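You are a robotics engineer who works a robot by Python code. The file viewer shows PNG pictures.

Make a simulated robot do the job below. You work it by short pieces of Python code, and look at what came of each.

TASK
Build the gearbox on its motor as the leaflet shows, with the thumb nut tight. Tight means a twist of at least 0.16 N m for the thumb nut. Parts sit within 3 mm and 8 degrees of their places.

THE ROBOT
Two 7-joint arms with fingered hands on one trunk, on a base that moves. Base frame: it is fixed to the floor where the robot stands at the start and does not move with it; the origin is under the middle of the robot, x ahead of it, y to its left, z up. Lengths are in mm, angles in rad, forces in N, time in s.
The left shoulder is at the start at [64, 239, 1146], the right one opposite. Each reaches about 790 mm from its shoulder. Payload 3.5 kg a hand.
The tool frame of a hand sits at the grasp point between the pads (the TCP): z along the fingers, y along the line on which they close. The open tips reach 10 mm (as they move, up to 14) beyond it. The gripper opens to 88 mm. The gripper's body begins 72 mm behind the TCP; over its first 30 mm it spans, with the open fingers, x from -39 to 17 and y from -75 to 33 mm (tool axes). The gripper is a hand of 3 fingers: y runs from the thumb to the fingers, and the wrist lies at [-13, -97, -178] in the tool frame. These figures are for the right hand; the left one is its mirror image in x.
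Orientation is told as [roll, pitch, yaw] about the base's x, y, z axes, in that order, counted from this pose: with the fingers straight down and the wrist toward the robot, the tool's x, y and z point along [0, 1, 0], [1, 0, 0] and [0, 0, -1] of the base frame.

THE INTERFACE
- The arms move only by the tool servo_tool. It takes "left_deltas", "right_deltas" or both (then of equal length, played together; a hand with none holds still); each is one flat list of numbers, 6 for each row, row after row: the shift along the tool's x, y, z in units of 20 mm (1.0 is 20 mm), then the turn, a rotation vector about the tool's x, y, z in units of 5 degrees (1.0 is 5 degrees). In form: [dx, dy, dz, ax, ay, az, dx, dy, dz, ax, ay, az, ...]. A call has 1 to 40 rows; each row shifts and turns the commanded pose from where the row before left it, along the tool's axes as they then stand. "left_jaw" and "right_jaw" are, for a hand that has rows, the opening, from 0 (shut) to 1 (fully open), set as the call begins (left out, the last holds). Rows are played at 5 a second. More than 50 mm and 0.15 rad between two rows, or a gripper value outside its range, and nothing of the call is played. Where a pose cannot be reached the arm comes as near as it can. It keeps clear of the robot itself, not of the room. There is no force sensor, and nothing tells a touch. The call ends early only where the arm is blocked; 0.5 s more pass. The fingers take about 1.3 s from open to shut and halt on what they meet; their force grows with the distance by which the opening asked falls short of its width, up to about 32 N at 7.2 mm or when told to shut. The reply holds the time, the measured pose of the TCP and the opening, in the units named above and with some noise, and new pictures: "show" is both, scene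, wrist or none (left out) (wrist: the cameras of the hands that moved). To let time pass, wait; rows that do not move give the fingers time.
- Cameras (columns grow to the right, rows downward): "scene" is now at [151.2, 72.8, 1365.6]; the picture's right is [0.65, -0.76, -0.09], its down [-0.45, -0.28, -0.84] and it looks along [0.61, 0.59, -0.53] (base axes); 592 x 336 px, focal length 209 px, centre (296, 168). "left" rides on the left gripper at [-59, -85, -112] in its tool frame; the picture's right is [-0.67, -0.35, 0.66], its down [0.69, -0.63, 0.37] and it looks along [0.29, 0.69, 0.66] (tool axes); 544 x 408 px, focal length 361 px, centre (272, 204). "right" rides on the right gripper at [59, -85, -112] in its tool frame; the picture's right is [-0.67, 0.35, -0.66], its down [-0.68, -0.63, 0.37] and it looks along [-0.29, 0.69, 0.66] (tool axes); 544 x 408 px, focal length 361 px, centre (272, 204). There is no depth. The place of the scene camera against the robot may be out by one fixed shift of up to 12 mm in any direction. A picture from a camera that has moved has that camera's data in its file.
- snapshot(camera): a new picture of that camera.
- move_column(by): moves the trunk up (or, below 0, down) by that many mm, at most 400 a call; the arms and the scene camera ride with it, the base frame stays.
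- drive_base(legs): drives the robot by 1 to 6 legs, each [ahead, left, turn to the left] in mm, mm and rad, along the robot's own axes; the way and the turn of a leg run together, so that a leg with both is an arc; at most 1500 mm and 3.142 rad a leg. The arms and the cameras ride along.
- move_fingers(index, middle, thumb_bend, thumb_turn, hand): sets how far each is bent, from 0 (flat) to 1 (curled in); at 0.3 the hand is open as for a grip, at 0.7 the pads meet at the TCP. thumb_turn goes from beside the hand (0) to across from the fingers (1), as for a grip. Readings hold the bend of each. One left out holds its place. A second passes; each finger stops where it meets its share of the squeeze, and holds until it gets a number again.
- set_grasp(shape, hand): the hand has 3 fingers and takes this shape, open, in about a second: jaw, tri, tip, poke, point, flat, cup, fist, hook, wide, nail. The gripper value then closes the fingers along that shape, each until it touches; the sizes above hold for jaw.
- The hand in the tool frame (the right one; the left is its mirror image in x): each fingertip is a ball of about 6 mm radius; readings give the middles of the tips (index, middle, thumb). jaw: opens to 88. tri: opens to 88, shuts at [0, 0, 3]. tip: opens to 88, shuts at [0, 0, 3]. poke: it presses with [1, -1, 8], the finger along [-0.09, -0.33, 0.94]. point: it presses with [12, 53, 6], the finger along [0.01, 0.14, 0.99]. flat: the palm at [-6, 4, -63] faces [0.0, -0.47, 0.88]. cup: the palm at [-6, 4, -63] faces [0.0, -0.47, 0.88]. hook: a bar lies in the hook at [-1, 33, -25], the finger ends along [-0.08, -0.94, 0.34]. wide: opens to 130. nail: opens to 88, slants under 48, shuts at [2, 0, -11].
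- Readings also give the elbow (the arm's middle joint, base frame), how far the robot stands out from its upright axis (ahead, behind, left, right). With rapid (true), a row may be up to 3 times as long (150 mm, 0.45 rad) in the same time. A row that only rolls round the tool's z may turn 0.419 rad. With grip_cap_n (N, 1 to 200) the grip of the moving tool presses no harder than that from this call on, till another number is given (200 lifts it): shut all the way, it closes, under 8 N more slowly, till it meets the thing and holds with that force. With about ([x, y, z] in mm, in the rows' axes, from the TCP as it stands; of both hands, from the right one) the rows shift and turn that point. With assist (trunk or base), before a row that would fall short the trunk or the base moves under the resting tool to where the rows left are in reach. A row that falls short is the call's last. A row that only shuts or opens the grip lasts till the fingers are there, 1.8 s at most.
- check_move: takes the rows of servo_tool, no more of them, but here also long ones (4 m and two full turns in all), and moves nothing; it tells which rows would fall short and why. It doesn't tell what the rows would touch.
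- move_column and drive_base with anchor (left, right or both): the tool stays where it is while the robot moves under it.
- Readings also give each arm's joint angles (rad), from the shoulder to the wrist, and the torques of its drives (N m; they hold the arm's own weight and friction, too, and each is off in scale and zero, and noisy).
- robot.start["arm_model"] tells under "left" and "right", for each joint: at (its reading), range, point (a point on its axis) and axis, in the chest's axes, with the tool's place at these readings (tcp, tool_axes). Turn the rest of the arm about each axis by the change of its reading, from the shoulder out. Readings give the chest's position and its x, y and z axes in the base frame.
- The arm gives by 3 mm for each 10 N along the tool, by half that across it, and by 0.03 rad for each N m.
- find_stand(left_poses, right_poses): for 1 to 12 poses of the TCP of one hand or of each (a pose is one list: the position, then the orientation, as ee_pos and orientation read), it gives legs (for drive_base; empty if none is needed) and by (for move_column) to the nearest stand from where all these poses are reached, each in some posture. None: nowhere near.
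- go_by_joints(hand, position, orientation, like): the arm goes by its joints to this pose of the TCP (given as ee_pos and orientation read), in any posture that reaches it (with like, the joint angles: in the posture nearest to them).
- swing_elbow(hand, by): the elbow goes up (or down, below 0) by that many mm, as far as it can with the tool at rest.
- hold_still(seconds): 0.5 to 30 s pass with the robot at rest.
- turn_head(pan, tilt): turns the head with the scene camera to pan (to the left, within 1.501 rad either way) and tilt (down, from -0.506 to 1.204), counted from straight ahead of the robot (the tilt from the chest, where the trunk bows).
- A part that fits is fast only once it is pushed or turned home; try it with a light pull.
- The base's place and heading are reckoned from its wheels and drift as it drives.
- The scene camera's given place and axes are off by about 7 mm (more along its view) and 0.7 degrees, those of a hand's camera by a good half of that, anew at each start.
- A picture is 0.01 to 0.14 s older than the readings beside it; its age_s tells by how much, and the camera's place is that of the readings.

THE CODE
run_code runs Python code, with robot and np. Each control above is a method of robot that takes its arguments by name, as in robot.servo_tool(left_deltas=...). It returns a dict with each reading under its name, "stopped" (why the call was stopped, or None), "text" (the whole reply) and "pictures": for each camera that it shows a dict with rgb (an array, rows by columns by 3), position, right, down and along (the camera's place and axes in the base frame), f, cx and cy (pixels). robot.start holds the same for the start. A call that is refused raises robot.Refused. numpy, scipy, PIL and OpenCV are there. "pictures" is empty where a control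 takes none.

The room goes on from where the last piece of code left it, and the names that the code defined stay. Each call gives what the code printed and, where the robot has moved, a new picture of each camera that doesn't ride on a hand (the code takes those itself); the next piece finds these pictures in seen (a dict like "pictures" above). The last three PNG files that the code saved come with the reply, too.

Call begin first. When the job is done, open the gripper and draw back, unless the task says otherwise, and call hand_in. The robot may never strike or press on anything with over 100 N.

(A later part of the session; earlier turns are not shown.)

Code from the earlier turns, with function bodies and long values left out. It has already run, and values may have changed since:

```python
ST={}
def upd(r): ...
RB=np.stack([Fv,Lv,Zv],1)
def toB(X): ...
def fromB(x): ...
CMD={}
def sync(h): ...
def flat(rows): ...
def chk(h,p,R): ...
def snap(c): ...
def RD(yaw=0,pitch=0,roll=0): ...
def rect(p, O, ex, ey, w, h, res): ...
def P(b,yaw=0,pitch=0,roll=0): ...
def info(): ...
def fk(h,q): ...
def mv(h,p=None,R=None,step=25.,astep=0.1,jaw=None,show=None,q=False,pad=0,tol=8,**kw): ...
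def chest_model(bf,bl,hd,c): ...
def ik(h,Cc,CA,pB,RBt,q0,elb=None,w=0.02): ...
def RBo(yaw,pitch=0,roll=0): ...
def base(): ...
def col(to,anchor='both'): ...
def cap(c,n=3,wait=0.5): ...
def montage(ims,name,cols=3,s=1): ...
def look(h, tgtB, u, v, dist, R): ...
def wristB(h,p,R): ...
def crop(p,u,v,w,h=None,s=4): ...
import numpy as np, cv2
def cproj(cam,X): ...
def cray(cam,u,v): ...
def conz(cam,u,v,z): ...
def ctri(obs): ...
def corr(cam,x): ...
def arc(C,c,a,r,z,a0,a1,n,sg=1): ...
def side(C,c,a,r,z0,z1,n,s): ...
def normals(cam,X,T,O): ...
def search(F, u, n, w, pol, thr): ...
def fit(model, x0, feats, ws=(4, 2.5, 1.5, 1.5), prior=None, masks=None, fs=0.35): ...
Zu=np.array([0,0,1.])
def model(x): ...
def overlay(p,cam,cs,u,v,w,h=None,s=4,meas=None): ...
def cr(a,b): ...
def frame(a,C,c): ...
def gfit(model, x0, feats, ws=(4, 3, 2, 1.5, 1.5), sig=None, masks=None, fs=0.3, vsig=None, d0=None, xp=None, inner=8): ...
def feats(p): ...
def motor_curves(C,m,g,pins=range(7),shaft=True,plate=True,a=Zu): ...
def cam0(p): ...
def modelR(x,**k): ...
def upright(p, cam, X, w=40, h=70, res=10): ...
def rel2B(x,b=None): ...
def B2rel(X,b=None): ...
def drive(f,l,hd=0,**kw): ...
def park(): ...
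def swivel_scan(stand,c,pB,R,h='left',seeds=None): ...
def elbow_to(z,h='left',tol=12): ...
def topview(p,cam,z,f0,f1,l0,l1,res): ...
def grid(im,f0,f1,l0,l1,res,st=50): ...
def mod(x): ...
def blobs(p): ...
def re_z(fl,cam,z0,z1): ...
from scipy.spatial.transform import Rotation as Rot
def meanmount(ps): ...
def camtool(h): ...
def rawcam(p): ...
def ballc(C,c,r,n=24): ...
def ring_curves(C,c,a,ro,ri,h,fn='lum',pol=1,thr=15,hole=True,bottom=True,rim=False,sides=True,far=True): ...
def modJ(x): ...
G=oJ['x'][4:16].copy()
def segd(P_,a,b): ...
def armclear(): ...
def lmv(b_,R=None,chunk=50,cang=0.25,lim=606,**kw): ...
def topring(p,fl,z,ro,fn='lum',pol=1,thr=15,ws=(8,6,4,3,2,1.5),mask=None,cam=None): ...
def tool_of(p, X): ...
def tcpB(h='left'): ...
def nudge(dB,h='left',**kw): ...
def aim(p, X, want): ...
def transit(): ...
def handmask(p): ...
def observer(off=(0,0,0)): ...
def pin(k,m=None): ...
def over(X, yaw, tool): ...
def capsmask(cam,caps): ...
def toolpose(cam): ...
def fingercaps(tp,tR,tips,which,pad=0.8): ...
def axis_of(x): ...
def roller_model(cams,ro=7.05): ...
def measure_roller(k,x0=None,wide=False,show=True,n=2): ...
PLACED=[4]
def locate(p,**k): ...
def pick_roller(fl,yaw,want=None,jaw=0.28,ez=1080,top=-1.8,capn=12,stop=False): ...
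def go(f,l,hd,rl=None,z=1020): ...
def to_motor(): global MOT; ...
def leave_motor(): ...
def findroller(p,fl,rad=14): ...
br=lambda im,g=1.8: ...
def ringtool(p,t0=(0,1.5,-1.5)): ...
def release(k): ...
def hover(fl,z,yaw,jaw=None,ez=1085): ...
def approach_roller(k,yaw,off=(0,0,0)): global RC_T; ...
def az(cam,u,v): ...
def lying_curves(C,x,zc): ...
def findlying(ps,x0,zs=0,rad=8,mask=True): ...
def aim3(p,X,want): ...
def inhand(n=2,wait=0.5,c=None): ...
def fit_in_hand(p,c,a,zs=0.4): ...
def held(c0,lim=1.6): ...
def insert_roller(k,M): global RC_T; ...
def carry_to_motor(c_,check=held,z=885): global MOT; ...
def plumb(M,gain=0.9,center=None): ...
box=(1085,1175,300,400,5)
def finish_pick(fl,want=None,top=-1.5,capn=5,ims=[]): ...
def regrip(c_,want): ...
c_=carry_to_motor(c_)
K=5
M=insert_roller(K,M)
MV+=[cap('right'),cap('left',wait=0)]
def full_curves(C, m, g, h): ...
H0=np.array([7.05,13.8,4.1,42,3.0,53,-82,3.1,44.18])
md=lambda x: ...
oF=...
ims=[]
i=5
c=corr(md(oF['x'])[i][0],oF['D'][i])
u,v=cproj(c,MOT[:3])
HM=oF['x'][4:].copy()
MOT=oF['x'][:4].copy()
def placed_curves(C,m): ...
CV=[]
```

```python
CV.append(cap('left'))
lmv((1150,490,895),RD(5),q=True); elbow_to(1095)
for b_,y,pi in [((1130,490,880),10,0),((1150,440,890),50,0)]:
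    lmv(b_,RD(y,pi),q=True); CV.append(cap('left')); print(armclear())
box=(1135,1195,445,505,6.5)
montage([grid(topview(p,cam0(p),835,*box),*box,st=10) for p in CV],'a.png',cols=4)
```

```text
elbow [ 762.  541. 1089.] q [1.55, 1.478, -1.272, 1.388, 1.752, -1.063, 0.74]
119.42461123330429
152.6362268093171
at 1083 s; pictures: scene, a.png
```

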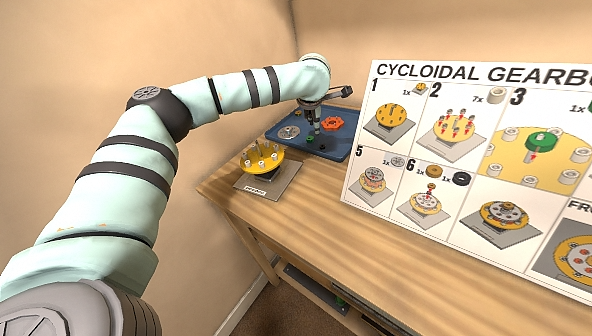

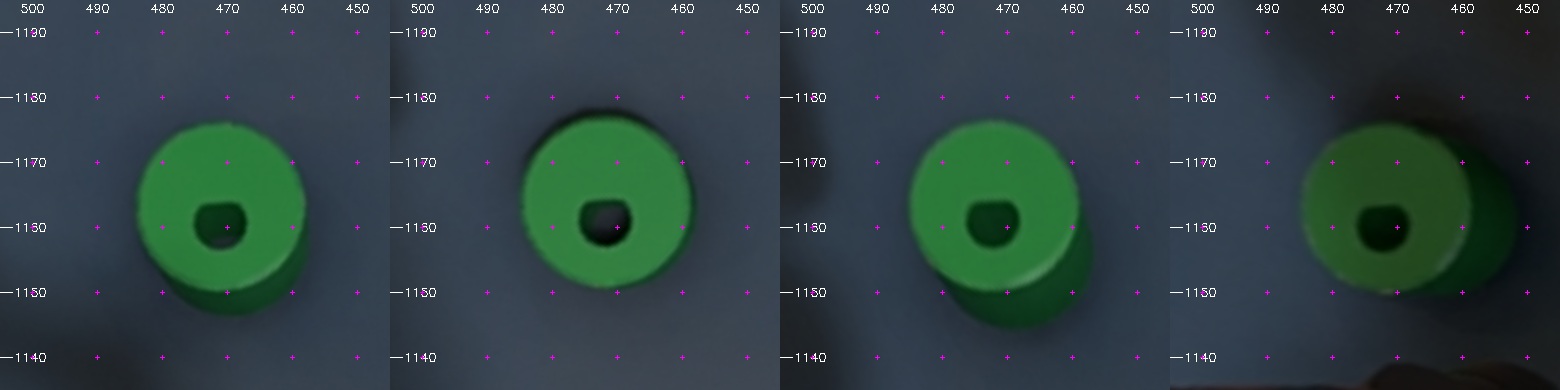

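```python
def circ(c,e1,e2,r,a0,a1,n):
    t=np.radians(np.linspace(a0,a1,n))[:,None]; rad=np.cos(t)*e1+np.sin(t)*e2
    return c+r*rad,-np.sin(t)*e1+np.cos(t)*e2,rad
def cam_curves(C,top,a,ang,g,hole=True,thr=10):
    # top: centre of the top face; g: ro,h,ecc,rh,flat
    t=np.radians(ang); e1=np.array([np.cos(t),np.sin(t),0]); e1=e1-a*(e1@a); e1/=np.linalg.norm(e1); e2=cr(a,e1); c=top-a*g[1]
    cs=[(arc(C,c,a,g[0],g[1],95,265,30),'gg',1,thr),(arc(C,c,a,g[0],g[1],-70,70,22),'G',1,thr),(arc(C,c,a,g[0],0,-75,75,24),'grn',1,thr)]+[(side(C,c,a,g[0],1.5,g[1]-1.5,6,s),'grn',1,thr) for s in(1,-1)]
    if hole:
        hc=top-e1*g[2]; s=np.linspace(-1.9,1.9,9)[:,None]
        cs+=[(circ(hc,e1,e2,g[3],55,305,26),'G',-1,thr),((hc+e1*g[4]+s*e2,np.tile(e2,(9,1)),np.tile(e1,(9,1))),'G',-1,thr)]
    return cs
def gfeats(p):
    F=feats(p); I=p['imf'].astype(np.float32); F['G']=I[...,1]; F['gg']=I[...,1]-0.5*I[...,0]-0.5*I[...,2]; return F
md=lambda x:[(cam0(p),cam_curves(cam0(p)[0],x[:3],Zu,x[3],x[4:])) for p in CV]
oc=gfit(md,[1163.3,471.5,834.7,3,13,11,2.7,4.2,3.2],[gfeats(p) for p in CV],ws=(3,2,2,1.5,1.5),sig=[2,2,2,10,1,2,1,1,1],vsig=(0.5,0.001)); print(oc['x'],oc['sd'],oc['q'])
ims=[]
for p,(c,cs),d in zip(CV,md(oc['x']),oc['D']):
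    c=corr(c,d); u,v=cproj(c,oc['x'][:3]-[0,0,4]); ims.append(br(overlay(p,c,cs,u,v,76,76,5),1.3))
montage(ims,'a.png',cols=4); CG=oc['x'][4:].copy(); CAMP=oc['x'][:4].copy()
```

```text
[1163.4    471.666  834.891   -1.882   12.917   10.138    2.606    4.084    3.074] [0.377 0.376 0.773 1.147 0.06  0.151 0.077 0.047 0.097] [(123, 0.09), (123, 0.16), (123, 0.18), (109, 0.2)]
at 1083 s; pictures: a.png
```

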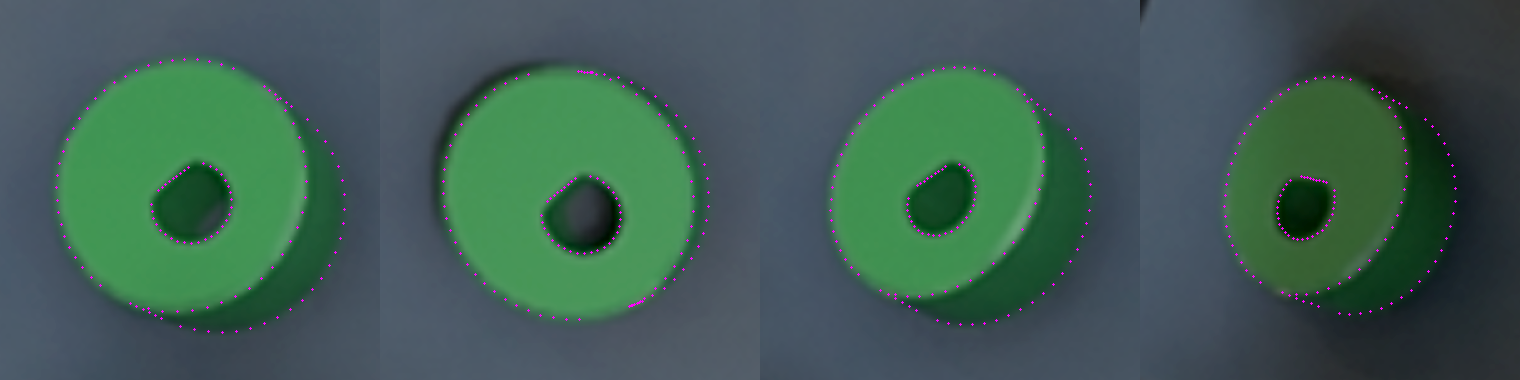

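```python
def find_cam(p,x0,rad=0,mask=None):
    cam=cam0(p); m=lambda x:[(cam,cam_curves(cam[0],np.r_[x[:2],ZC],Zu,x[2],CG))]
    o=gfit(m,x0,[gfeats(p)],ws=(4,3,2,1.5,1.5),sig=[4,4,3],masks=[mask]); o['X']=np.r_[o['x'][:2],ZC]
    u,v=cproj(cam,o['X']-[0,0,4]); o['im']=br(overlay(p,cam,m(o['x'])[0][1],u,v,120,120,3.6),1.3); return o
def thumbmask(pad=1.0): return capsmask(camtool('left'),fingercaps(np.zeros(3),np.eye(3),ST['left_fingertips'],[2],pad))
def servo_down(find,x0,want,zs,tol=(0.7,1.2,0.9),n=6):
    # zs: tool-z of the feature point at the pre-position and at the grip
    p=cap('left',2); o=find(p,x0); d,t=aim(p,o['X'],want); nudge(d+[0,0,-(t[2]-zs[0])],step=5,q=True); X0=o['X'].copy()
    for i in range(4):
        p=cap('left',2); o=find(p,o['x']); d,t=aim(p,o['X'],want); print(' pre',o['x'].round(1),o['q'],t.round(1))
        if np.linalg.norm(d)<1.2: break
        nudge(0.7*d+[0,0,-0.7*(t[2]-zs[0])],step=3,q=True)
    nudge(0.6*d+[0,0,-(t[2]-zs[1]-0.5)],step=3,q=True)
    for i in range(n):
        p=cap('left',2); o=find(p,o['x']); d,t=aim(p,o['X'],want); print(' down',o['x'].round(1),o['q'],t.round(1))
        if np.linalg.norm(o['X']-X0)>3.2: print('MOVED'); break
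        if abs(t[0]-want[0])<tol[0] and abs(t[1]-want[1])<tol[1] and abs(t[2]-zs[1])<tol[2]: break
        if i<n-1: nudge((0.8 if np.linalg.norm(d)>1.5 else 0.5)*d+[0,0,-0.6*(t[2]-zs[1])],step=2,q=True)
    return o,p
ZC=834.6
lmv((1163,471,900),RD(42),q=True)
upd(robot.set_grasp(shape='tri',hand='left')); mv('left',jaw=0.44,pad=5); print(ST['left_fingertips'])
lmv((1163,471,868),step=10); print(armclear())
o,p=servo_down(lambda p,x:find_cam(p,x,mask=thumbmask()),CAMP[[0,1,3]],np.array([-0.1,-0.8]),(14,0.3)); montage([o['im']],'a.png')
```

```text
left B [1163.5  471.3  902.6] err [0.5 0.3 2.6] rot [ 0.1 -0.5 -0.1] w 38.3 elb [ 806.  506. 1095.]
[[-6.7, 25.0, 4.0], [7.6, 24.8, 2.6], [0.8, -25.9, 2.5]]
left B [1162.6  469.1  868.4] err [-0.4 -1.9  0.4] rot [ 0.1 -0.5 -0.1] w 38.3 elb [ 808.  508. 1084.]
123.82556291160722
 pre [1164.2  471.8   -7.3] [(80, 0.24)] [ 0.1  0.1 14.5]
 down [1162.9  471.8   -7.3] [(86, 0.33)] [ 0.1 -0.7  0.7]
at 1092 s; pictures: scene, a.png
```

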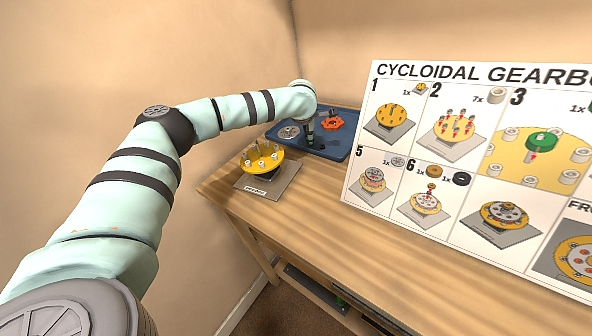

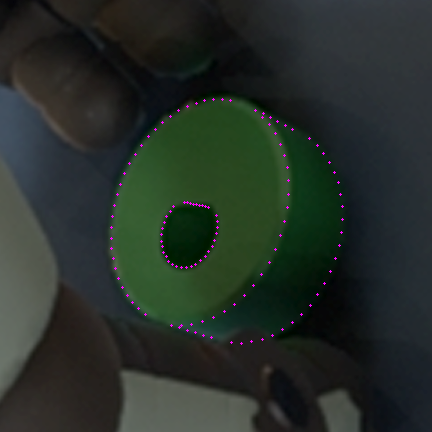

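```python
pOpen=p
mv('left',jaw=0.0,grip_cap_n=8,pad=2); pa=cap('left',3); print(ST['left_fingertips'])
nudge([0,0,20],step=5); pb=cap('left',3,wait=1.5); print(ST['left_fingertips'])
def dshape(p,cam,top,a,ang0,free_outline=True):
    def m(x):
        t=np.radians(x[2]); e1=np.array([np.cos(t),np.sin(t),0]); e2=cr(a,e1); hc=np.r_[x[:2],top[2]]; s=np.linspace(-1.9,1.9,15)[:,None]
        return [(cam,[(circ(hc,e1,e2,x[3],55,305,40),'G',-1,8),((hc+e1*x[4]+s*e2,np.tile(e2,(15,1)),np.tile(e1,(15,1))),'G',-1,8),(circ(np.r_[x[5:7],top[2]],e1,e2,x[7],0,355,60),'G',1,8)])]
    t=np.radians(ang0); o=gfit(m,np.r_[top[0]-2.6*np.cos(t),top[1]-2.6*np.sin(t),ang0,4.1,3.1,top[:2],12.9],[gfeats(p)],ws=(3,2,1.5,1.5),sig=[2,2,20,1,1,2,2,1]); x=o['x']
    e=x[5:7]-x[:2]; print('flat',x[2].round(1),'ecc',np.linalg.norm(e).round(2),np.degrees(np.arctan2(e[1],e[0])).round(1),x[[3,4,7]].round(2),o['q'])
for p_,d in zip(CV,oc['D']): dshape(p_,corr(cam0(p_),d),oc['x'][:3],Zu,0)
montage([br(crop(q,280,270,120,120,3.6),1.4) for q in(pOpen,pa,pb)],'a.png')
```

```text
left B [1163.3  471.6  834.5] err [-0.7 -2.3  0.2] rot [ 0.1 -0.5 -0.1] w 17.3 elb [ 812.  507. 1069.]
[[-9.0, 13.1, 4.1], [7.3, 12.6, 3.3], [0.5, -18.9, 1.8]]
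left B [1165.1  473.7  855.9] err [ 1.1 -0.2  1.6] rot [ 0.1 -0.5 -0.1] w 17.2 elb [ 809.  507. 1074.]
[[-9.0, 13.1, 4.1], [7.3, 12.6, 3.3], [0.5, -18.9, 1.8]]
flat 3.8 ecc 2.47 -1.5 [ 4.09  3.16 12.88] [(115, 0.04)]
flat 3.0 ecc 2.74 -3.7 [ 4.07  3.08 12.88] [(115, 0.05)]
flat 2.2 ecc 2.32 -3.6 [ 4.11  3.09 12.98] [(115, 0.05)]
flat 4.2 ecc 2.78 -9.7 [ 4.01  3.08 13.01] [(115, 0.05)]
at 1097 s; pictures: scene, a.png
```

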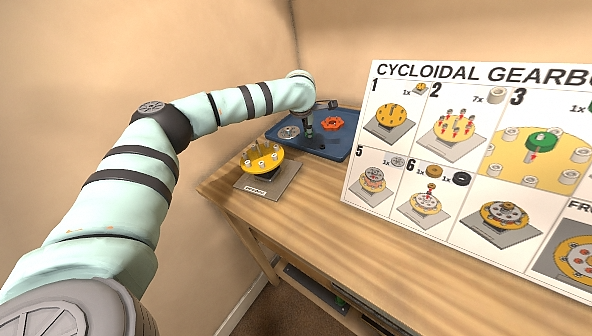

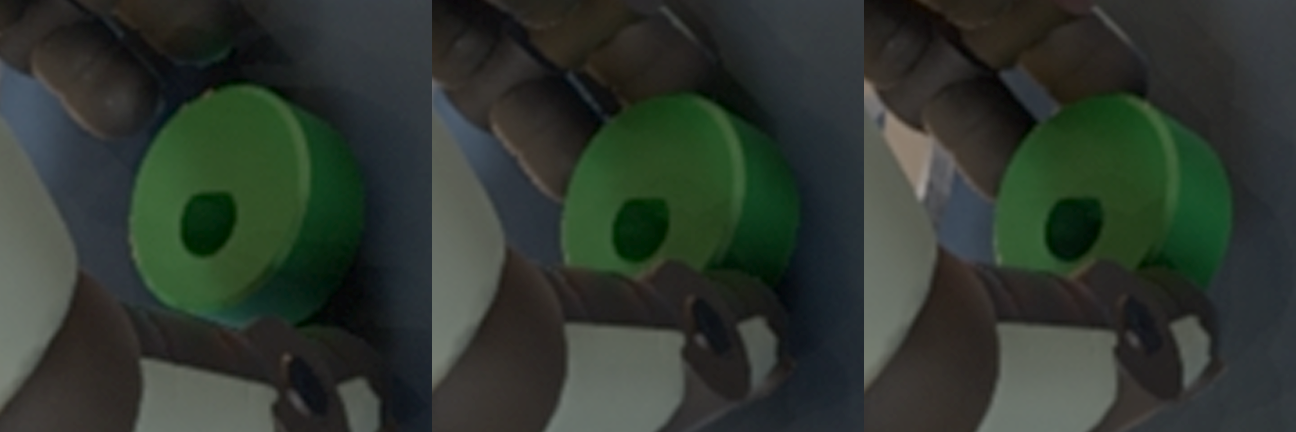

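```python
def cam_curves2(C,top,a,e1,hole,ro=12.95,h=10.4,ch=0.6,withhole=True,thr=8,rim=True):
    e1=e1-a*(e1@a); e1=e1/np.linalg.norm(e1); e2=cr(a,e1); c=top-a*h
    cs=[(arc(C,c,a,ro-ch*.4,h-ch*.3,100,260,30),'grn',1,thr),(arc(C,c,a,ro-ch*.4,ch*.3,-75,75,26),'grn',1,thr)]+[(side(C,c,a,ro,1.5,h-1.5,8,s),'grn',1,thr) for s in(1,-1)]
    if withhole:
        s=np.linspace(-1.9,1.9,15)[:,None]
        cs+=[(circ(hole,e1,e2,4.08,55,305,40),'G',-1,thr),((hole+e1*3.1+s*e2,np.tile(e2,(15,1)),np.tile(e1,(15,1))),'G',-1,thr)]
    return cs
def cam_in_hand(c0=None,p=None,quiet=False):
    p=p or cap('left',2); ct=camtool('left'); a=np.array([0,0,-1.])
    def m(x):
        t=np.radians(x[4]); e1=np.array([np.sin(t),np.cos(t),0]); return [(ct,cam_curves2(ct[0],np.r_[x[:2],0.3],a,e1,np.r_[x[2:4],0.3]))]
    o=gfit(m,np.array([0,-2,1.6,-4,-39.]) if c0 is None else c0,[gfeats(p)],ws=(4,3,2,1.5,1.5),sig=[3,3,3,3,15],masks=[thumbmask()])
    print('cam in hand',o['x'].round(2),o['q'],ST['left_gripper_width']); o['im']=br(overlay(p,ct,m(o['x'])[0][1],280,270,120,120,3.6),1.3); return o
o0=cam_in_hand(p=pOpen); o1=cam_in_hand(p=pa); o2=cam_in_hand(p=pb); montage([o0['im'],o2['im']],'a.png')
def chk_cam(c0):
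    o=cam_in_hand(c0)
    if np.abs(o['x'][:2]-c0[:2]).max()>2 or ST['left_gripper_width']<12: montage([o['im']],'a.png'); raise RuntimeError('grip changed')
    return o['x']
cc_=carry_to_motor(o2['x'],check=chk_cam)
```

```text
cam in hand [  0.08  -0.58   2.01  -2.7  -37.73] [(90, 0.12)] 17.2
cam in hand [  0.44  -1.48   2.27  -3.35 -39.47] [(87, 0.12)] 17.2
cam in hand [ -0.13  -2.12   2.16  -3.36 -39.52] [(102, 0.21)] 17.2
base [457.938  36.822   0.262] []
cam in hand [  0.51  -1.78   2.33  -3.54 -37.23] [(100, 0.27)] 17.6
elbow [ 584.  586. 1070.] q [1.34, 1.477, -0.588, 1.646, 2.079, -1.555, 0.546]
motor [972.462 493.951 895.026  20.943] [(210, 0.21)]
cam in hand [  1.05  -1.62   2.65  -3.41 -37.03] [(100, 0.24)] 17.6
at 1115 s; pictures: scene, a.png
```

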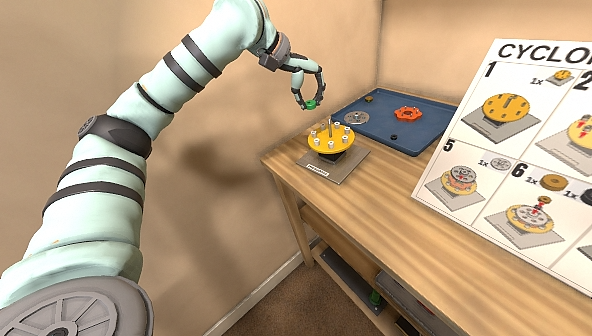

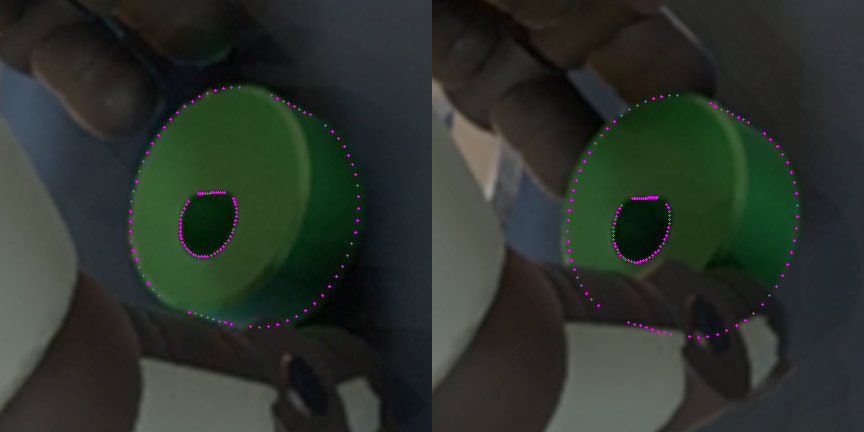

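```python
CH=11.2
def cam_curves2(C,top,a,e1,hole,ro=12.95,h=11.2,ch=0.6,withhole=True,thr=14):
    e1=e1-a*(e1@a); e1=e1/np.linalg.norm(e1); e2=cr(a,e1); c=top-a*h
    cs=[(arc(C,c,a,ro-ch*.4,h-ch*.3,100,260,30),'rgb',0,thr),(arc(C,c,a,ro-ch*.4,ch*.3,-75,75,26),'rgb',0,thr)]+[(side(C,c,a,ro,1.5,h-1.5,8,s),'rgb',0,thr) for s in(1,-1)]
    if withhole:
        s=np.linspace(-1.9,1.9,15)[:,None]
        cs+=[(circ(hole,e1,e2,4.08,55,305,40),'G',-1,8),((hole+e1*3.1+s*e2,np.tile(e2,(15,1)),np.tile(e1,(15,1))),'G',-1,8)]
    return cs
def measure_cam(T,n=2,hole=True,hs=0.1):
    # T: tool-frame state (top centre, axis, flat direction)
    pl=cap('left',n); pr=cap('right',n,wait=0); tips=ST['left_fingertips']
    ol=locate(pl,wide=False,shaft=False); orr=locate(pr,wide=True,shaft=False); cams=[ol['cam'],orr['cam']]
    tp,tR=toolpose(cams[0]); c0=tp+tR@T[0]; a0=tR@T[1]; e0=tR@T[2]
    front=[j for j in range(3) if np.linalg.norm(tp+tR@np.array(tips[j])-cams[1][0])<np.linalg.norm(c0-cams[1][0])+1]
    masks=[capsmask(cams[0],fingercaps(tp,tR,tips,[2],1.2)),capsmask(cams[1],fingercaps(tp,tR,tips,front))]
    def parts(x):
        a=axis_of(x[3:5]); t=np.radians(x[5]); e1=np.array([np.cos(t),np.sin(t),0]); e1-=a*(e1@a); e1/=np.linalg.norm(e1)
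        return a,e1,x[:3]-e1*x[7]+cr(a,e1)*x[8]
    def m(x):
        a,e1,ho=parts(x); return [(cam,cam_curves2(cam[0],x[:3],a,e1,ho,h=x[6],withhole=hole and i==0)) for i,cam in enumerate(cams)]
    x0=np.r_[c0,100*a0[:2]/a0[2],np.degrees(np.arctan2(e0[1],e0[0])),CH,2.6,0]
    o=gfit(m,x0,[gfeats(pl),gfeats(pr)],ws=(3,2,2,1.5,1.5),sig=[3,3,3,6,6,6 if hole else 0,hs,0.15,0.1],masks=masks); x=o['x']; a,e1,ho=parts(x)
    e=ho-a*x[6]-MOT[:3]; T=((x[:3]-tp)@tR,a@tR,e1@tR)
    print('hole-shaft',e.round(2),'tilt',np.degrees(a[:2]).round(1),'flat',x[5].round(1),'h,ecc',x[6:].round(2),o['q'],ol['q'],orr['q'],'tool',T[0].round(1))
    ims=[]
    for p,cam,(_,cs),oo,me in zip((pl,pr),cams,m(x),(ol,orr),o['meas']):
        u,v=cproj(cam,x[:3]-[0,0,12]); X=np.vstack([c[0][0] for c in cs])[me[2]]
        sh=[side(cam[0],MOT[:3],Zu,2.8,43,52,5,s) for s in(1,-1)]+[arc(cam[0],MOT[:3],Zu,3.85,42,-90,90,7)]
        ims.append(overlay(p,cam,[(X,)]+sh,u,v,110,110,4.5))
    return dict(e=e,a=a,x=x,ims=ims,tool=T,pl=pl,pr=pr,cams=cams,flat=x[5])
YC=-44
lmv(over(MOT[:3]+[0,0,72],YC,[2.6,-3.4,11.5]),RD(YC),step=12,astep=0.06)
observer((0,-5,22))
lmv(over(MOT[:3]+[0,0,60],YC,[2.6,-3.4,11.5]),step=4)
t=np.radians(-37.5); T=(np.array([0.9,-1.5,0.3]),np.array([0,0,-1.]),np.array([np.sin(t),np.cos(t),0]))
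M=measure_cam(T,hs=1); M=measure_cam(M['tool'],hs=1); montage(M['ims'],'a.png')
```

```text
left B [973.3 488.4 978.5] err [ 0.2 -1.3 -0. ] rot [0.  0.  0.2] w 15.4 elb [ 647.  563. 1042.]
right B [976.1 376.  964.8] err [-1.4  2.  -0.2] rot [-0.1  0.2 -0.3] w 0.0 elb [ 916.  -63. 1103.]
left B [972.1 489.  965.8] err [-1.  -0.8 -0.7] rot [0.  0.  0.2] w 15.6 elb [ 641.  565. 1032.]
hole-shaft [-0.71  0.23 58.81] tilt [2.4 0.7] flat -85.1 h,ecc [11.68  2.73  0.05] [(101, 0.12), (52, 0.25)] [(156, 0.19)] [(186, 0.2)] tool [ 1.8 -1.3  0.7]
hole-shaft [-0.84  0.1  59.  ] tilt [1.9 0.6] flat -85.7 h,ecc [11.62  2.73  0.04] [(101, 0.11), (52, 0.26)] [(157, 0.19)] [(185, 0.19)] tool [ 1.5 -1.4  0.6]
at 1127 s; pictures: scene, a.png
```

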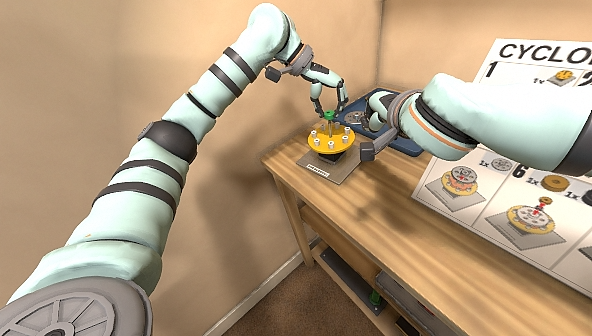

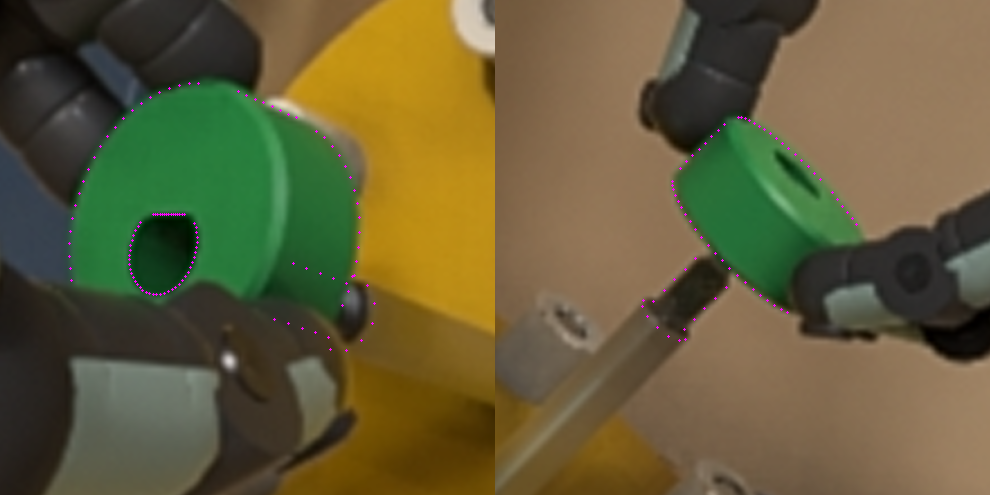

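```python
CH=11.65; FLAT=MOT[3]+5*360/7-360
def turn(rvB,cB,h='left',dB=(0,0,0),**kw):
    Rw=Rot.from_rotvec(fromB(rvB)).as_matrix(); p0,Ra=CMD[h]; c=fromB(cB)
    return mv(h,c+Rw@(p0-c)+fromB(dB),Rw@Ra,astep=0.04,q=True,**kw)
def holeB(M): return tcpB()+RB.T@CMD['left'][1]@(M['tool'][0]-2.7*M['tool'][2]-CH*M['tool'][1])
rv=np.cross(M['a'],Zu)*0.9+Zu*np.radians(FLAT-M['flat'])*0.9
turn(rv,holeB(M),dB=[-M['e'][0],-M['e'][1],55.5-M['e'][2]],step=3); M=measure_cam(M['tool'])
for i in range(4):
    e=M['e']
    if np.hypot(*e[:2])<0.6: break
    nudge([-0.6*e[0],-0.6*e[1],0.5*(55.5-e[2])],step=3,q=True); M=measure_cam(M['tool'])
for zt in (50,44.5):
    e=M['e']; nudge([-0.4*e[0],-0.4*e[1],zt-e[2]],step=2,q=True); M=measure_cam(M['tool'])
    if M['e'][2]>zt+1.5: break
montage(M['ims'],'a.png')
```

```text
hole-shaft [-0.95 -0.5  55.43] tilt [-0.6 -2.2] flat -79.5 h,ecc [11.63  2.79  0.02] [(96, 0.17), (54, 0.16)] [(159, 0.18)] [(184, 0.19)] tool [ 0.8 -1.3  0.8]
hole-shaft [ 0.1   0.93 54.41] tilt [-0.6 -2.1] flat -78.8 h,ecc [11.65  2.76  0.03] [(95, 0.16), (55, 0.18)] [(160, 0.18)] [(183, 0.18)] tool [ 0.8 -1.3  0.8]
hole-shaft [ 0.36  1.17 55.71] tilt [-1.4 -2.7] flat -80.1 h,ecc [11.66  2.77  0.05] [(103, 0.13), (54, 0.15)] [(159, 0.18)] [(184, 0.19)] tool [ 1.2 -1.2  0.6]
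hole-shaft [ 0.22 -0.49 55.85] tilt [-1.5 -3. ] flat -80.0 h,ecc [11.64  2.82  0.04] [(102, 0.13), (51, 0.16)] [(160, 0.18)] [(184, 0.2)] tool [ 1.1 -1.2  0.5]
hole-shaft [ 0.46  0.01 50.28] tilt [-1.5 -2.9] flat -79.4 h,ecc [11.64  2.75  0.03] [(100, 0.1), (53, 0.14)] [(155, 0.17)] [(182, 0.2)] tool [ 1.2 -1.3  0.6]
hole-shaft [ 0.12 -0.16 44.05] tilt [-1.6 -2.8] flat -79.0 h,ecc [11.64  2.72  0.01] [(102, 0.15), (54, 0.13)] [(153, 0.21)] [(178, 0.2)] tool [ 1.1 -1.4  0.5]
at 1134 s; pictures: scene, a.png
```

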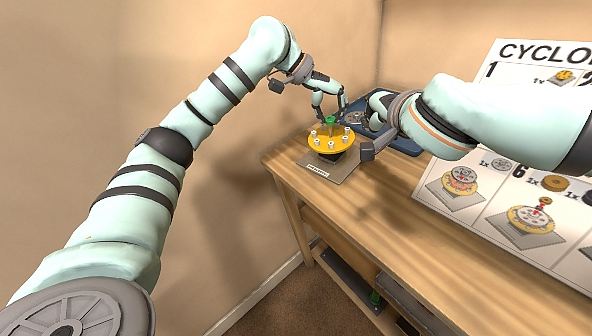

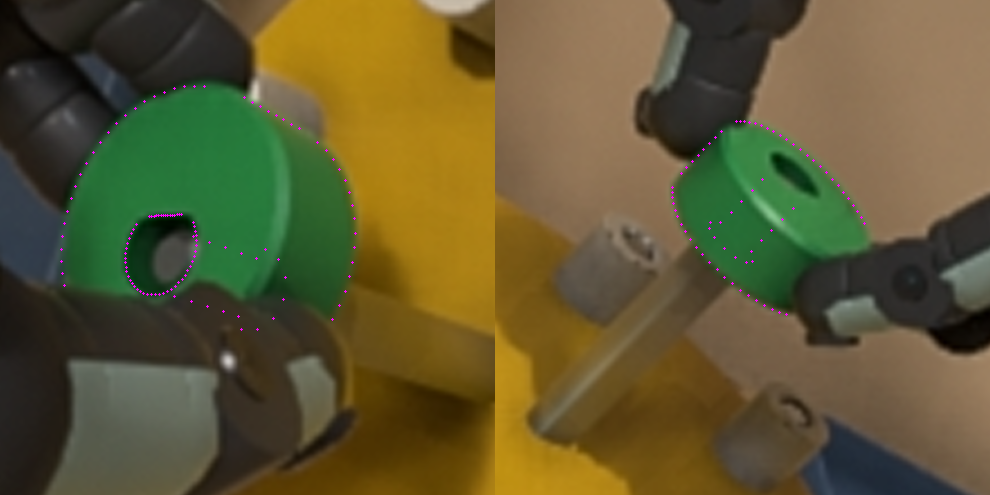

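```python
rv=np.cross(M['a'],Zu)*0.8+Zu*np.radians(FLAT-M['flat'])*0.8
turn(rv,holeB(M),dB=[-0.5*M['e'][0],-0.5*M['e'][1],0],step=3); M=measure_cam(M['tool']); M=measure_cam(M['tool'])
e=M['e']; nudge([-0.4*e[0],-0.4*e[1],40.5-e[2]],step=1,q=True); M=measure_cam(M['tool'],hole=False)
montage(M['ims'],'a.png')
```

```text
hole-shaft [-0.25 -0.33 44.1 ] tilt [-0.5 -0.5] flat -81.3 h,ecc [11.64  2.77  0.02] [(102, 0.12), (53, 0.16)] [(155, 0.19)] [(178, 0.19)] tool [ 1.1 -1.3  0.5]
hole-shaft [-0.31 -0.31 44.12] tilt [-0.4 -0.6] flat -81.1 h,ecc [11.63  2.76  0.02] [(102, 0.13), (53, 0.17)] [(154, 0.17)] [(178, 0.18)] tool [ 1.1 -1.3  0.5]
hole-shaft [ 0.79 -0.23 41.48] tilt [-0.2 -0.8] flat -81.1 h,ecc [11.61  2.6   0.  ] [(48, 0.09), (54, 0.17)] [(151, 0.22)] [(174, 0.17)] tool [ 1.  -1.2  0.6]
at 1137 s; pictures: scene, a.png
```

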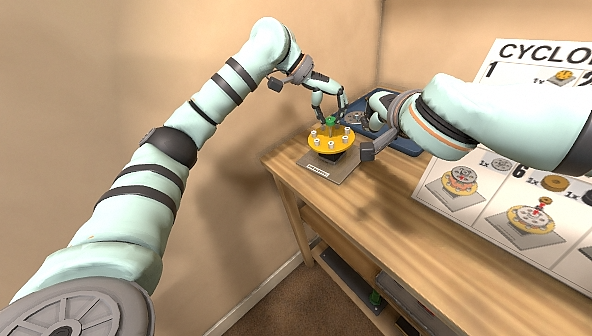

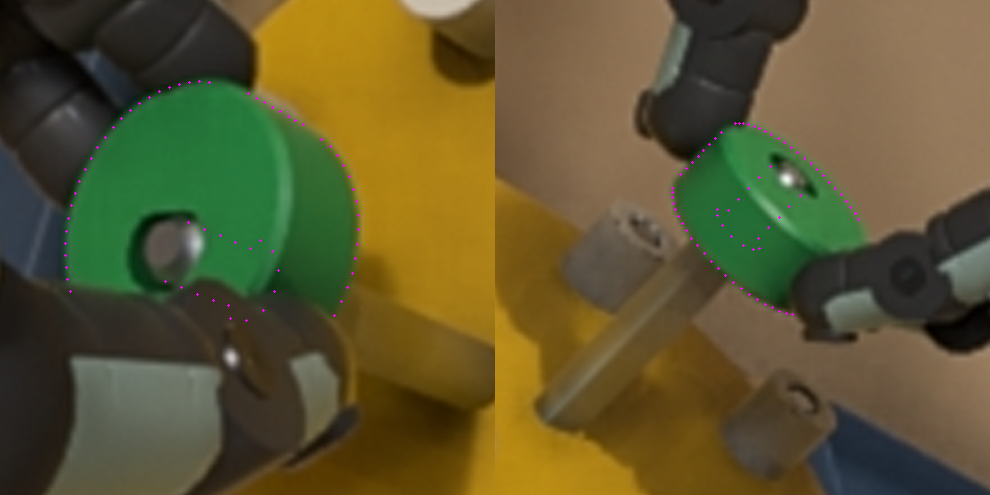

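```python
zc=40.5
for i in range(5):
    e=M['e']; nudge([-0.7*e[0],-0.7*e[1],-0.5],step=1,q=True); zc-=0.5; M=measure_cam(M['tool'],hole=False); print('  commanded',zc)
    if M['e'][2]<40.0 or zc<M['e'][2]-3: break
montage(M['ims'],'a.png')
```

```text
hole-shaft [ 0.22 -0.35 40.53] tilt [-0.5 -0.4] flat -81.1 h,ecc [11.62  2.6   0.  ] [(48, 0.12), (56, 0.15)] [(150, 0.21)] [(182, 0.23)] tool [ 1.  -1.1  0.6]
  commanded 40.0
hole-shaft [ 0.21 -0.4  40.53] tilt [-0.5 -0.3] flat -81.1 h,ecc [11.61  2.6   0.  ] [(48, 0.11), (56, 0.16)] [(149, 0.23)] [(181, 0.22)] tool [ 0.9 -1.1  0.6]
  commanded 39.5
hole-shaft [ 0.48 -0.29 39.81] tilt [0.2 0.2] flat -81.1 h,ecc [11.63  2.6   0.  ] [(47, 0.1), (55, 0.18)] [(149, 0.2)] [(182, 0.19)] tool [ 0.9 -1.1  0.5]
  commanded 39.0
at 1140 s; pictures: scene, a.png
```

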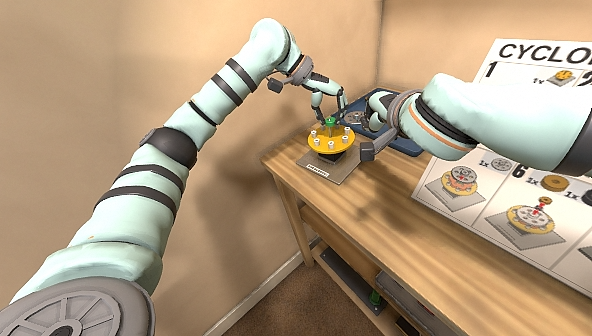

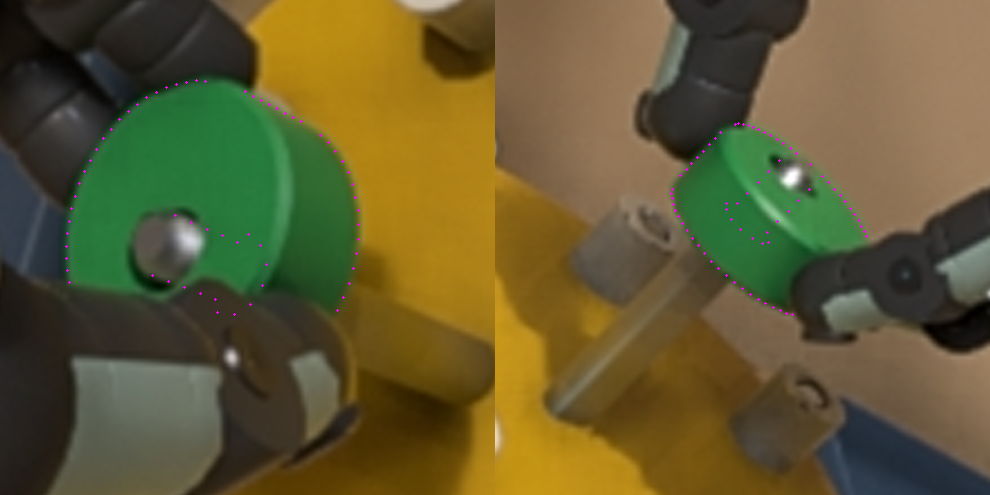

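```python
T0=M['tool'][0].copy()
for zt in (36,31,24,17,10,5):
    off=RB.T@CMD['left'][1]@(M['tool'][0]-T0)
    nudge([0.6*off[0],0.6*off[1],zt-zc],step=2,q=True); zc=zt; M=measure_cam(M['tool'],hole=False)
    if M['e'][2]>zt+2.2 or abs(M['tool'][0][2]-T0[2])>1.2: print('CHECK'); break
montage(M['ims'],'a.png')
```

```text
hole-shaft [ 0.44 -0.24 37.19] tilt [ 0.5 -0.3] flat -81.1 h,ecc [11.62  2.6   0.  ] [(46, 0.1), (57, 0.22)] [(150, 0.19)] [(180, 0.21)] tool [ 0.8 -1.   0.4]
hole-shaft [ 0.38 -0.25 31.79] tilt [0.4 0.4] flat -81.1 h,ecc [11.62  2.6   0.  ] [(45, 0.14), (55, 0.13)] [(143, 0.16)] [(185, 0.23)] tool [ 1.1 -1.2  0.4]
hole-shaft [ 0.38 -0.25 25.6 ] tilt [-0.4 -0.3] flat -81.1 h,ecc [11.63  2.6   0.  ] [(42, 0.18), (56, 0.18)] [(138, 0.19)] [(179, 0.17)] tool [ 1.3 -1.4  0.4]
hole-shaft [-0.   -0.12 18.66] tilt [ 1.1 -1. ] flat -81.1 h,ecc [11.66  2.6   0.  ] [(41, 0.24), (50, 0.2)] [(131, 0.21)] [(170, 0.22)] tool [ 0.9 -0.9 -0. ]
hole-shaft [ 0.09 -0.26 11.7 ] tilt [ 0.  -0.9] flat -81.1 h,ecc [11.66  2.6   0.  ] [(39, 0.17), (48, 0.24)] [(131, 0.21)] [(167, 0.2)] tool [ 0.7 -0.8  0. ]
hole-shaft [-0.08 -0.4   6.19] tilt [ 0.1 -0.8] flat -81.2 h,ecc [11.63  2.6   0.  ] [(38, 0.14), (50, 0.12)] [(119, 0.22)] [(167, 0.24)] tool [ 0.8 -0.9 -0.1]
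at 1149 s; pictures: scene, a.png
```

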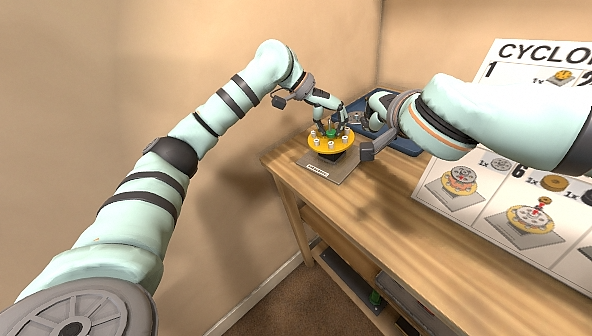

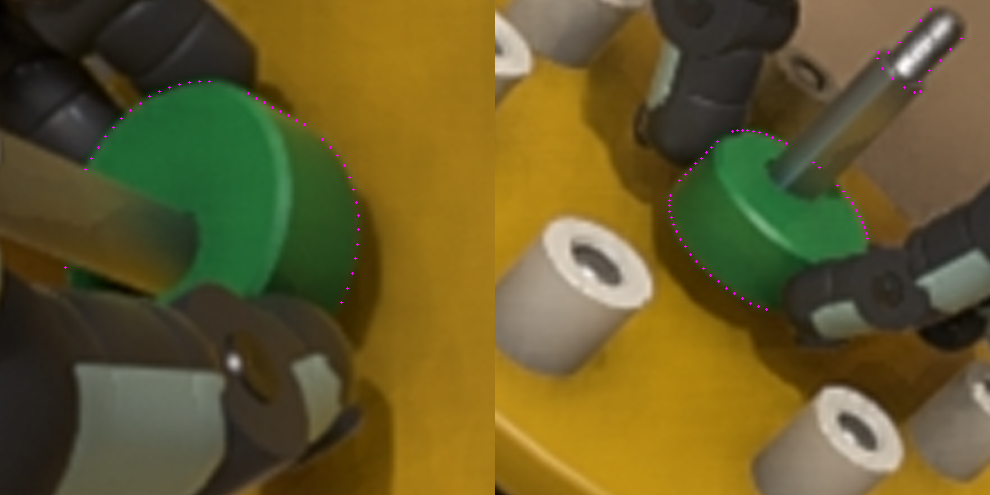

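```python
nudge([0,0,0.6-M['e'][2]],step=2,q=True); M=measure_cam(M['tool'],hole=False)
mv('left',jaw=0.37,pad=4); nudge([0,0,65],step=8,q=True)
lmv((MOT[0]-40,MOT[1]+35,1005),RD(-10),q=True)
pl=cap('left'); pr=cap('right',wait=0); cams=[locate(pl,wide=False)['cam'],locate(pr)['cam']]
e1=np.array([np.cos(np.radians(FLAT)),np.sin(np.radians(FLAT)),0])
m=lambda x:[(c,cam_curves2(c[0],x[:3],Zu,e1,None,h=CH,withhole=False)) for c in cams]
o=gfit(m,MOT[:3]+2.7*e1+[0,0,CH+0.3],[gfeats(pl),gfeats(pr)],ws=(3,2,1.5)); CAMC=o['x']-MOT[:3]; print(CAMC,np.linalg.norm(CAMC[:2]),np.degrees(np.arctan2(CAMC[1],CAMC[0])),o['q'])
ims=[]
for p,(c,cs) in zip((pl,pr),m(o['x'])):
    u,v=cproj(c,MOT[:3]+[0,0,10]); ims.append(overlay(p,c,cs,u,v,190,190,3))
montage(ims,'a.png')
```

```text
hole-shaft [ 0.1  -0.27  0.84] tilt [-0.1 -0.8] flat -81.2 h,ecc [11.64  2.6   0.  ] [(37, 0.14), (47, 0.1)] [(122, 0.22)] [(161, 0.24)] tool [ 0.8 -0.9 -0.1]
left B [972.8 491.  908.8] err [-0.4  0.8  1.5] rot [ 0.2 -0.4  0.1] w 33.8 elb [ 628.  570. 1002.]
[ 0.707 -2.93  11.68 ] 3.014019305455337 -76.43067426676224 [(64, 0.2), (64, 0.24)]
at 1158 s; pictures: scene, a.png
```

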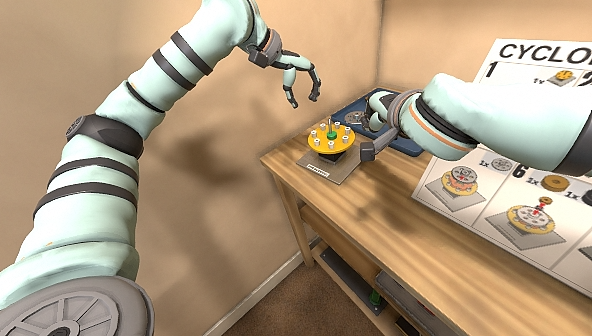

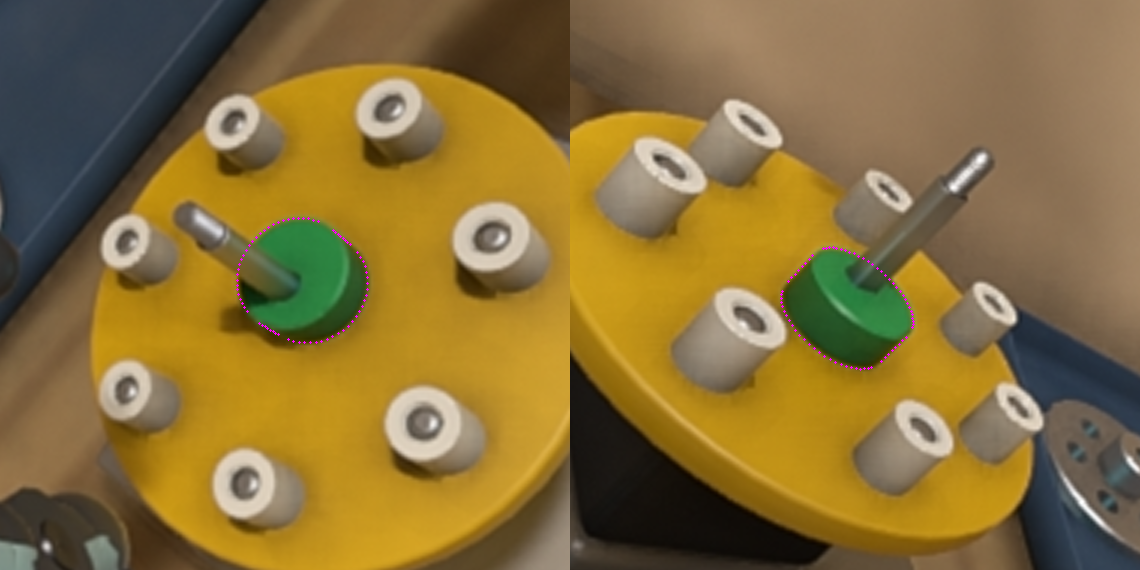

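```python
leave_motor(); go(552,92,-5)
upd(robot.set_grasp(shape='tip',hand='left')); mv('left',jaw=1.0,pad=3,q=True); print(ST['left_fingertips'],ST['left_bend'])
r=upd(robot.move_fingers(hand='left',middle=0.15)); print(ST['left_fingertips'],ST['left_bend'],ST['left_shape'],ST['left_gripper_width'])
hover((1250,500),925,0,ez=1090); DV=[cap('left')]
for b_,y,pi in [((1275,490,930),0,12),((1215,470,900),20,0),((1250,490,900),-30,0)]:
    lmv(b_,RD(y,pi),q=True); DV.append(cap('left')); print(armclear())
box=(1210,1320,400,510,3.5)
montage([grid(topview(p,cam0(p),835,*box),*box,st=10) for p in DV],'a.png',cols=4)
```

```text
base [552.786  93.641  -0.079] []
[[-0.3, 49.4, 2.2], [6.8, -3.1, -38.9], [0.5, -50.5, 0.6]] [0.3, 0.93, 0.33, 0.98]
[[-0.3, 49.4, 2.2], [8.2, 0.0, -30.1], [0.5, -50.5, 0.6]] [0.3, 0.86, 0.3, 0.97] fingers 85.4
elbow [ 869.  558. 1088.] q [1.611, 1.499, -1.096, 1.271, 1.895, -1.311, 0.651]
left B [1250.5  501.9  926. ] err [0.5 1.9 1. ] rot [-0.2 -0.4 -0.2] w 85.2 elb [ 865.  565. 1081.]
clear 150 [1.527, 1.508, -1.098, 1.311, 1.845, -1.199, 0.642]
135.30604737326655
137.60296729343693
129.74902978576372
at 1187 s; pictures: scene, a.png
```

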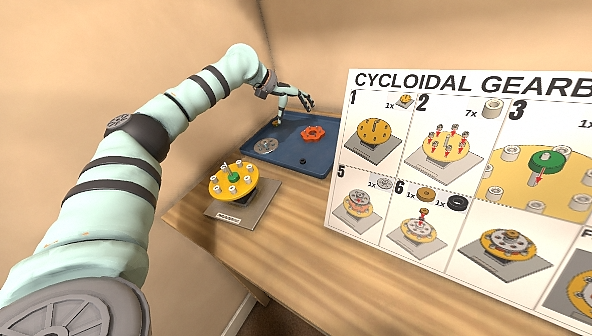

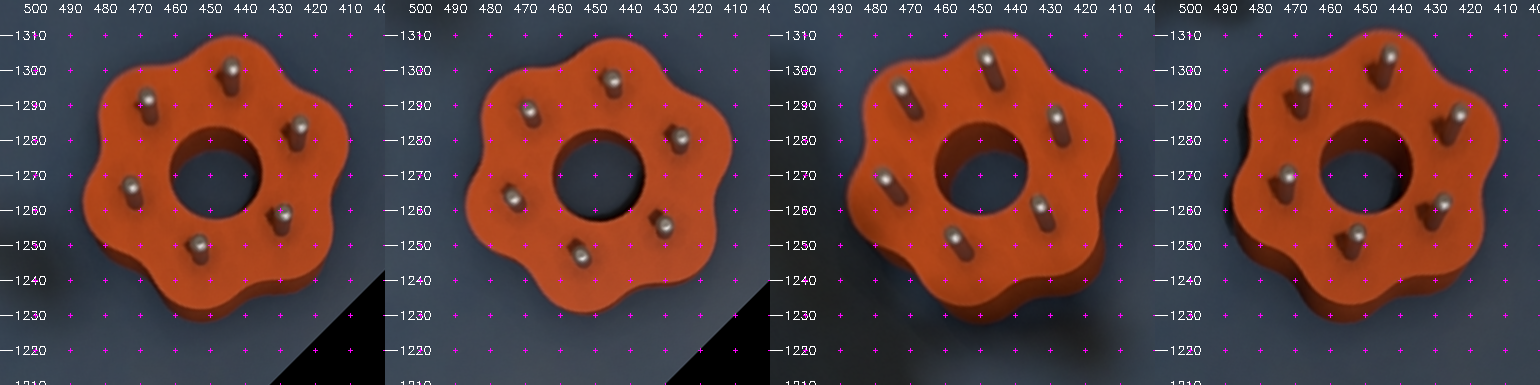

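```python
print(ST['left_fingertips'],ST['left_bend'])
_t=np.linspace(0,2*np.pi,144,endpoint=False)
def cyc(e,rr,R=44.05):
    P=np.stack([R*np.cos(_t)+e*np.cos(7*_t),R*np.sin(_t)+e*np.sin(7*_t)],1)   # lobe at angle 0
    T=np.stack([-R*np.sin(_t)-7*e*np.sin(7*_t),R*np.cos(_t)+7*e*np.cos(7*_t)],1); T/=np.linalg.norm(T,axis=1)[:,None]
    N=np.stack([T[:,1],-T[:,0]],1); return P-rr*N,T,N
def disc_curves(C,top,a,ang,g,sel,thr=14,pins=True,hole=True):
    # g: e, rr, h, hole r, pin circle, pin r, pin h ; sel: fixed far / near selections
    t=np.radians(ang); e1=np.array([np.cos(t),np.sin(t),0]); e1=e1-a*(e1@a); e1/=np.linalg.norm(e1); E=np.stack([e1,cr(a,e1)])
    P,T,N=cyc(g[0],g[1]); P=top+P@E; T=T@E; N=N@E; far,near=sel
    cs=[((P[far]-a*.2,T[far],N[far]),'rgb',0,thr),((P[near]-a*(g[2]-.2),T[near],N[near]),'rgb',0,thr)]
    if hole: cs+=[(arc(C,top,a,g[3],0,0,355,48),'R',-1,thr)]
    if pins:
        for k in range(6):
            u=np.radians(60*k); pc=top+g[4]*(np.array([np.cos(u),np.sin(u)])@E)
            cs+=[(side(C,pc,a,g[5],2,g[6]-1,4,s),'Rc',-1,20) for s in(1,-1)]+[(arc(C,pc,a,g[5],g[6],125,235,4),'Rc',-1,20)]
    return cs
def disc_sel(C,top,ang,g):
    t=np.radians(ang); E=np.array([[np.cos(t),np.sin(t),0],[-np.sin(t),np.cos(t),0]]); P,T,N=cyc(g[0],g[1]); d=C-(top+P@E); d[:,2]=0; d/=np.linalg.norm(d,axis=1)[:,None]
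    c=((N@E)*d).sum(1); return c<-0.15,c>0.35
def afeats(p):
    F=gfeats(p); F['R']=p['imf'][...,0].astype(np.float32); return F
DG=np.array([2.75,7.3,11.5,13.2,24,2.1,8.5]); x0=np.r_[1271,449,835,-10,DG]
sels=[disc_sel(cam0(p)[0],x0[:3],x0[3],DG) for p in DV]
md=lambda x:[(cam0(p),disc_curves(cam0(p)[0],x[:3],Zu,x[3],x[4:],s)) for p,s in zip(DV,sels)]
od=gfit(md,x0,[afeats(p) for p in DV],ws=(4,3,3,2,1.5,1.5),sig=[3,3,2,5,.5,1,1.5,.5,1,.5,2],vsig=(0.5,0.001)); print(od['x'],od['sd'],od['q'])
ims=[]
for p,(c,cs),d in list(zip(DV,md(od['x']),od['D']))[1:3]:
    c=corr(c,d); u,v=cproj(c,od['x'][:3]); ims.append(overlay(p,c,cs,u,v,180,180,3.6))
montage(ims,'a.png',cols=4); DG=od['x'][4:].copy(); DP=od['x'][:4].copy()
```

```text
[[0.0, 50.1, 2.4], [8.9, 71.6, -3.2], [0.5, -50.5, 0.6]] [0.3, 0.15, 0.34, 0.98]
[1270.3    448.96   836.399  -10.232    2.943    7.658   11.533   13.197   24.404    2.412    9.147] [0.518 0.275 0.863 0.064 0.031 0.15  0.168 0.063 0.111 0.03  0.117] [(232, 0.06), (221, 0.08), (239, 0.08), (228, 0.08)]
at 1187 s; pictures: a.png
```

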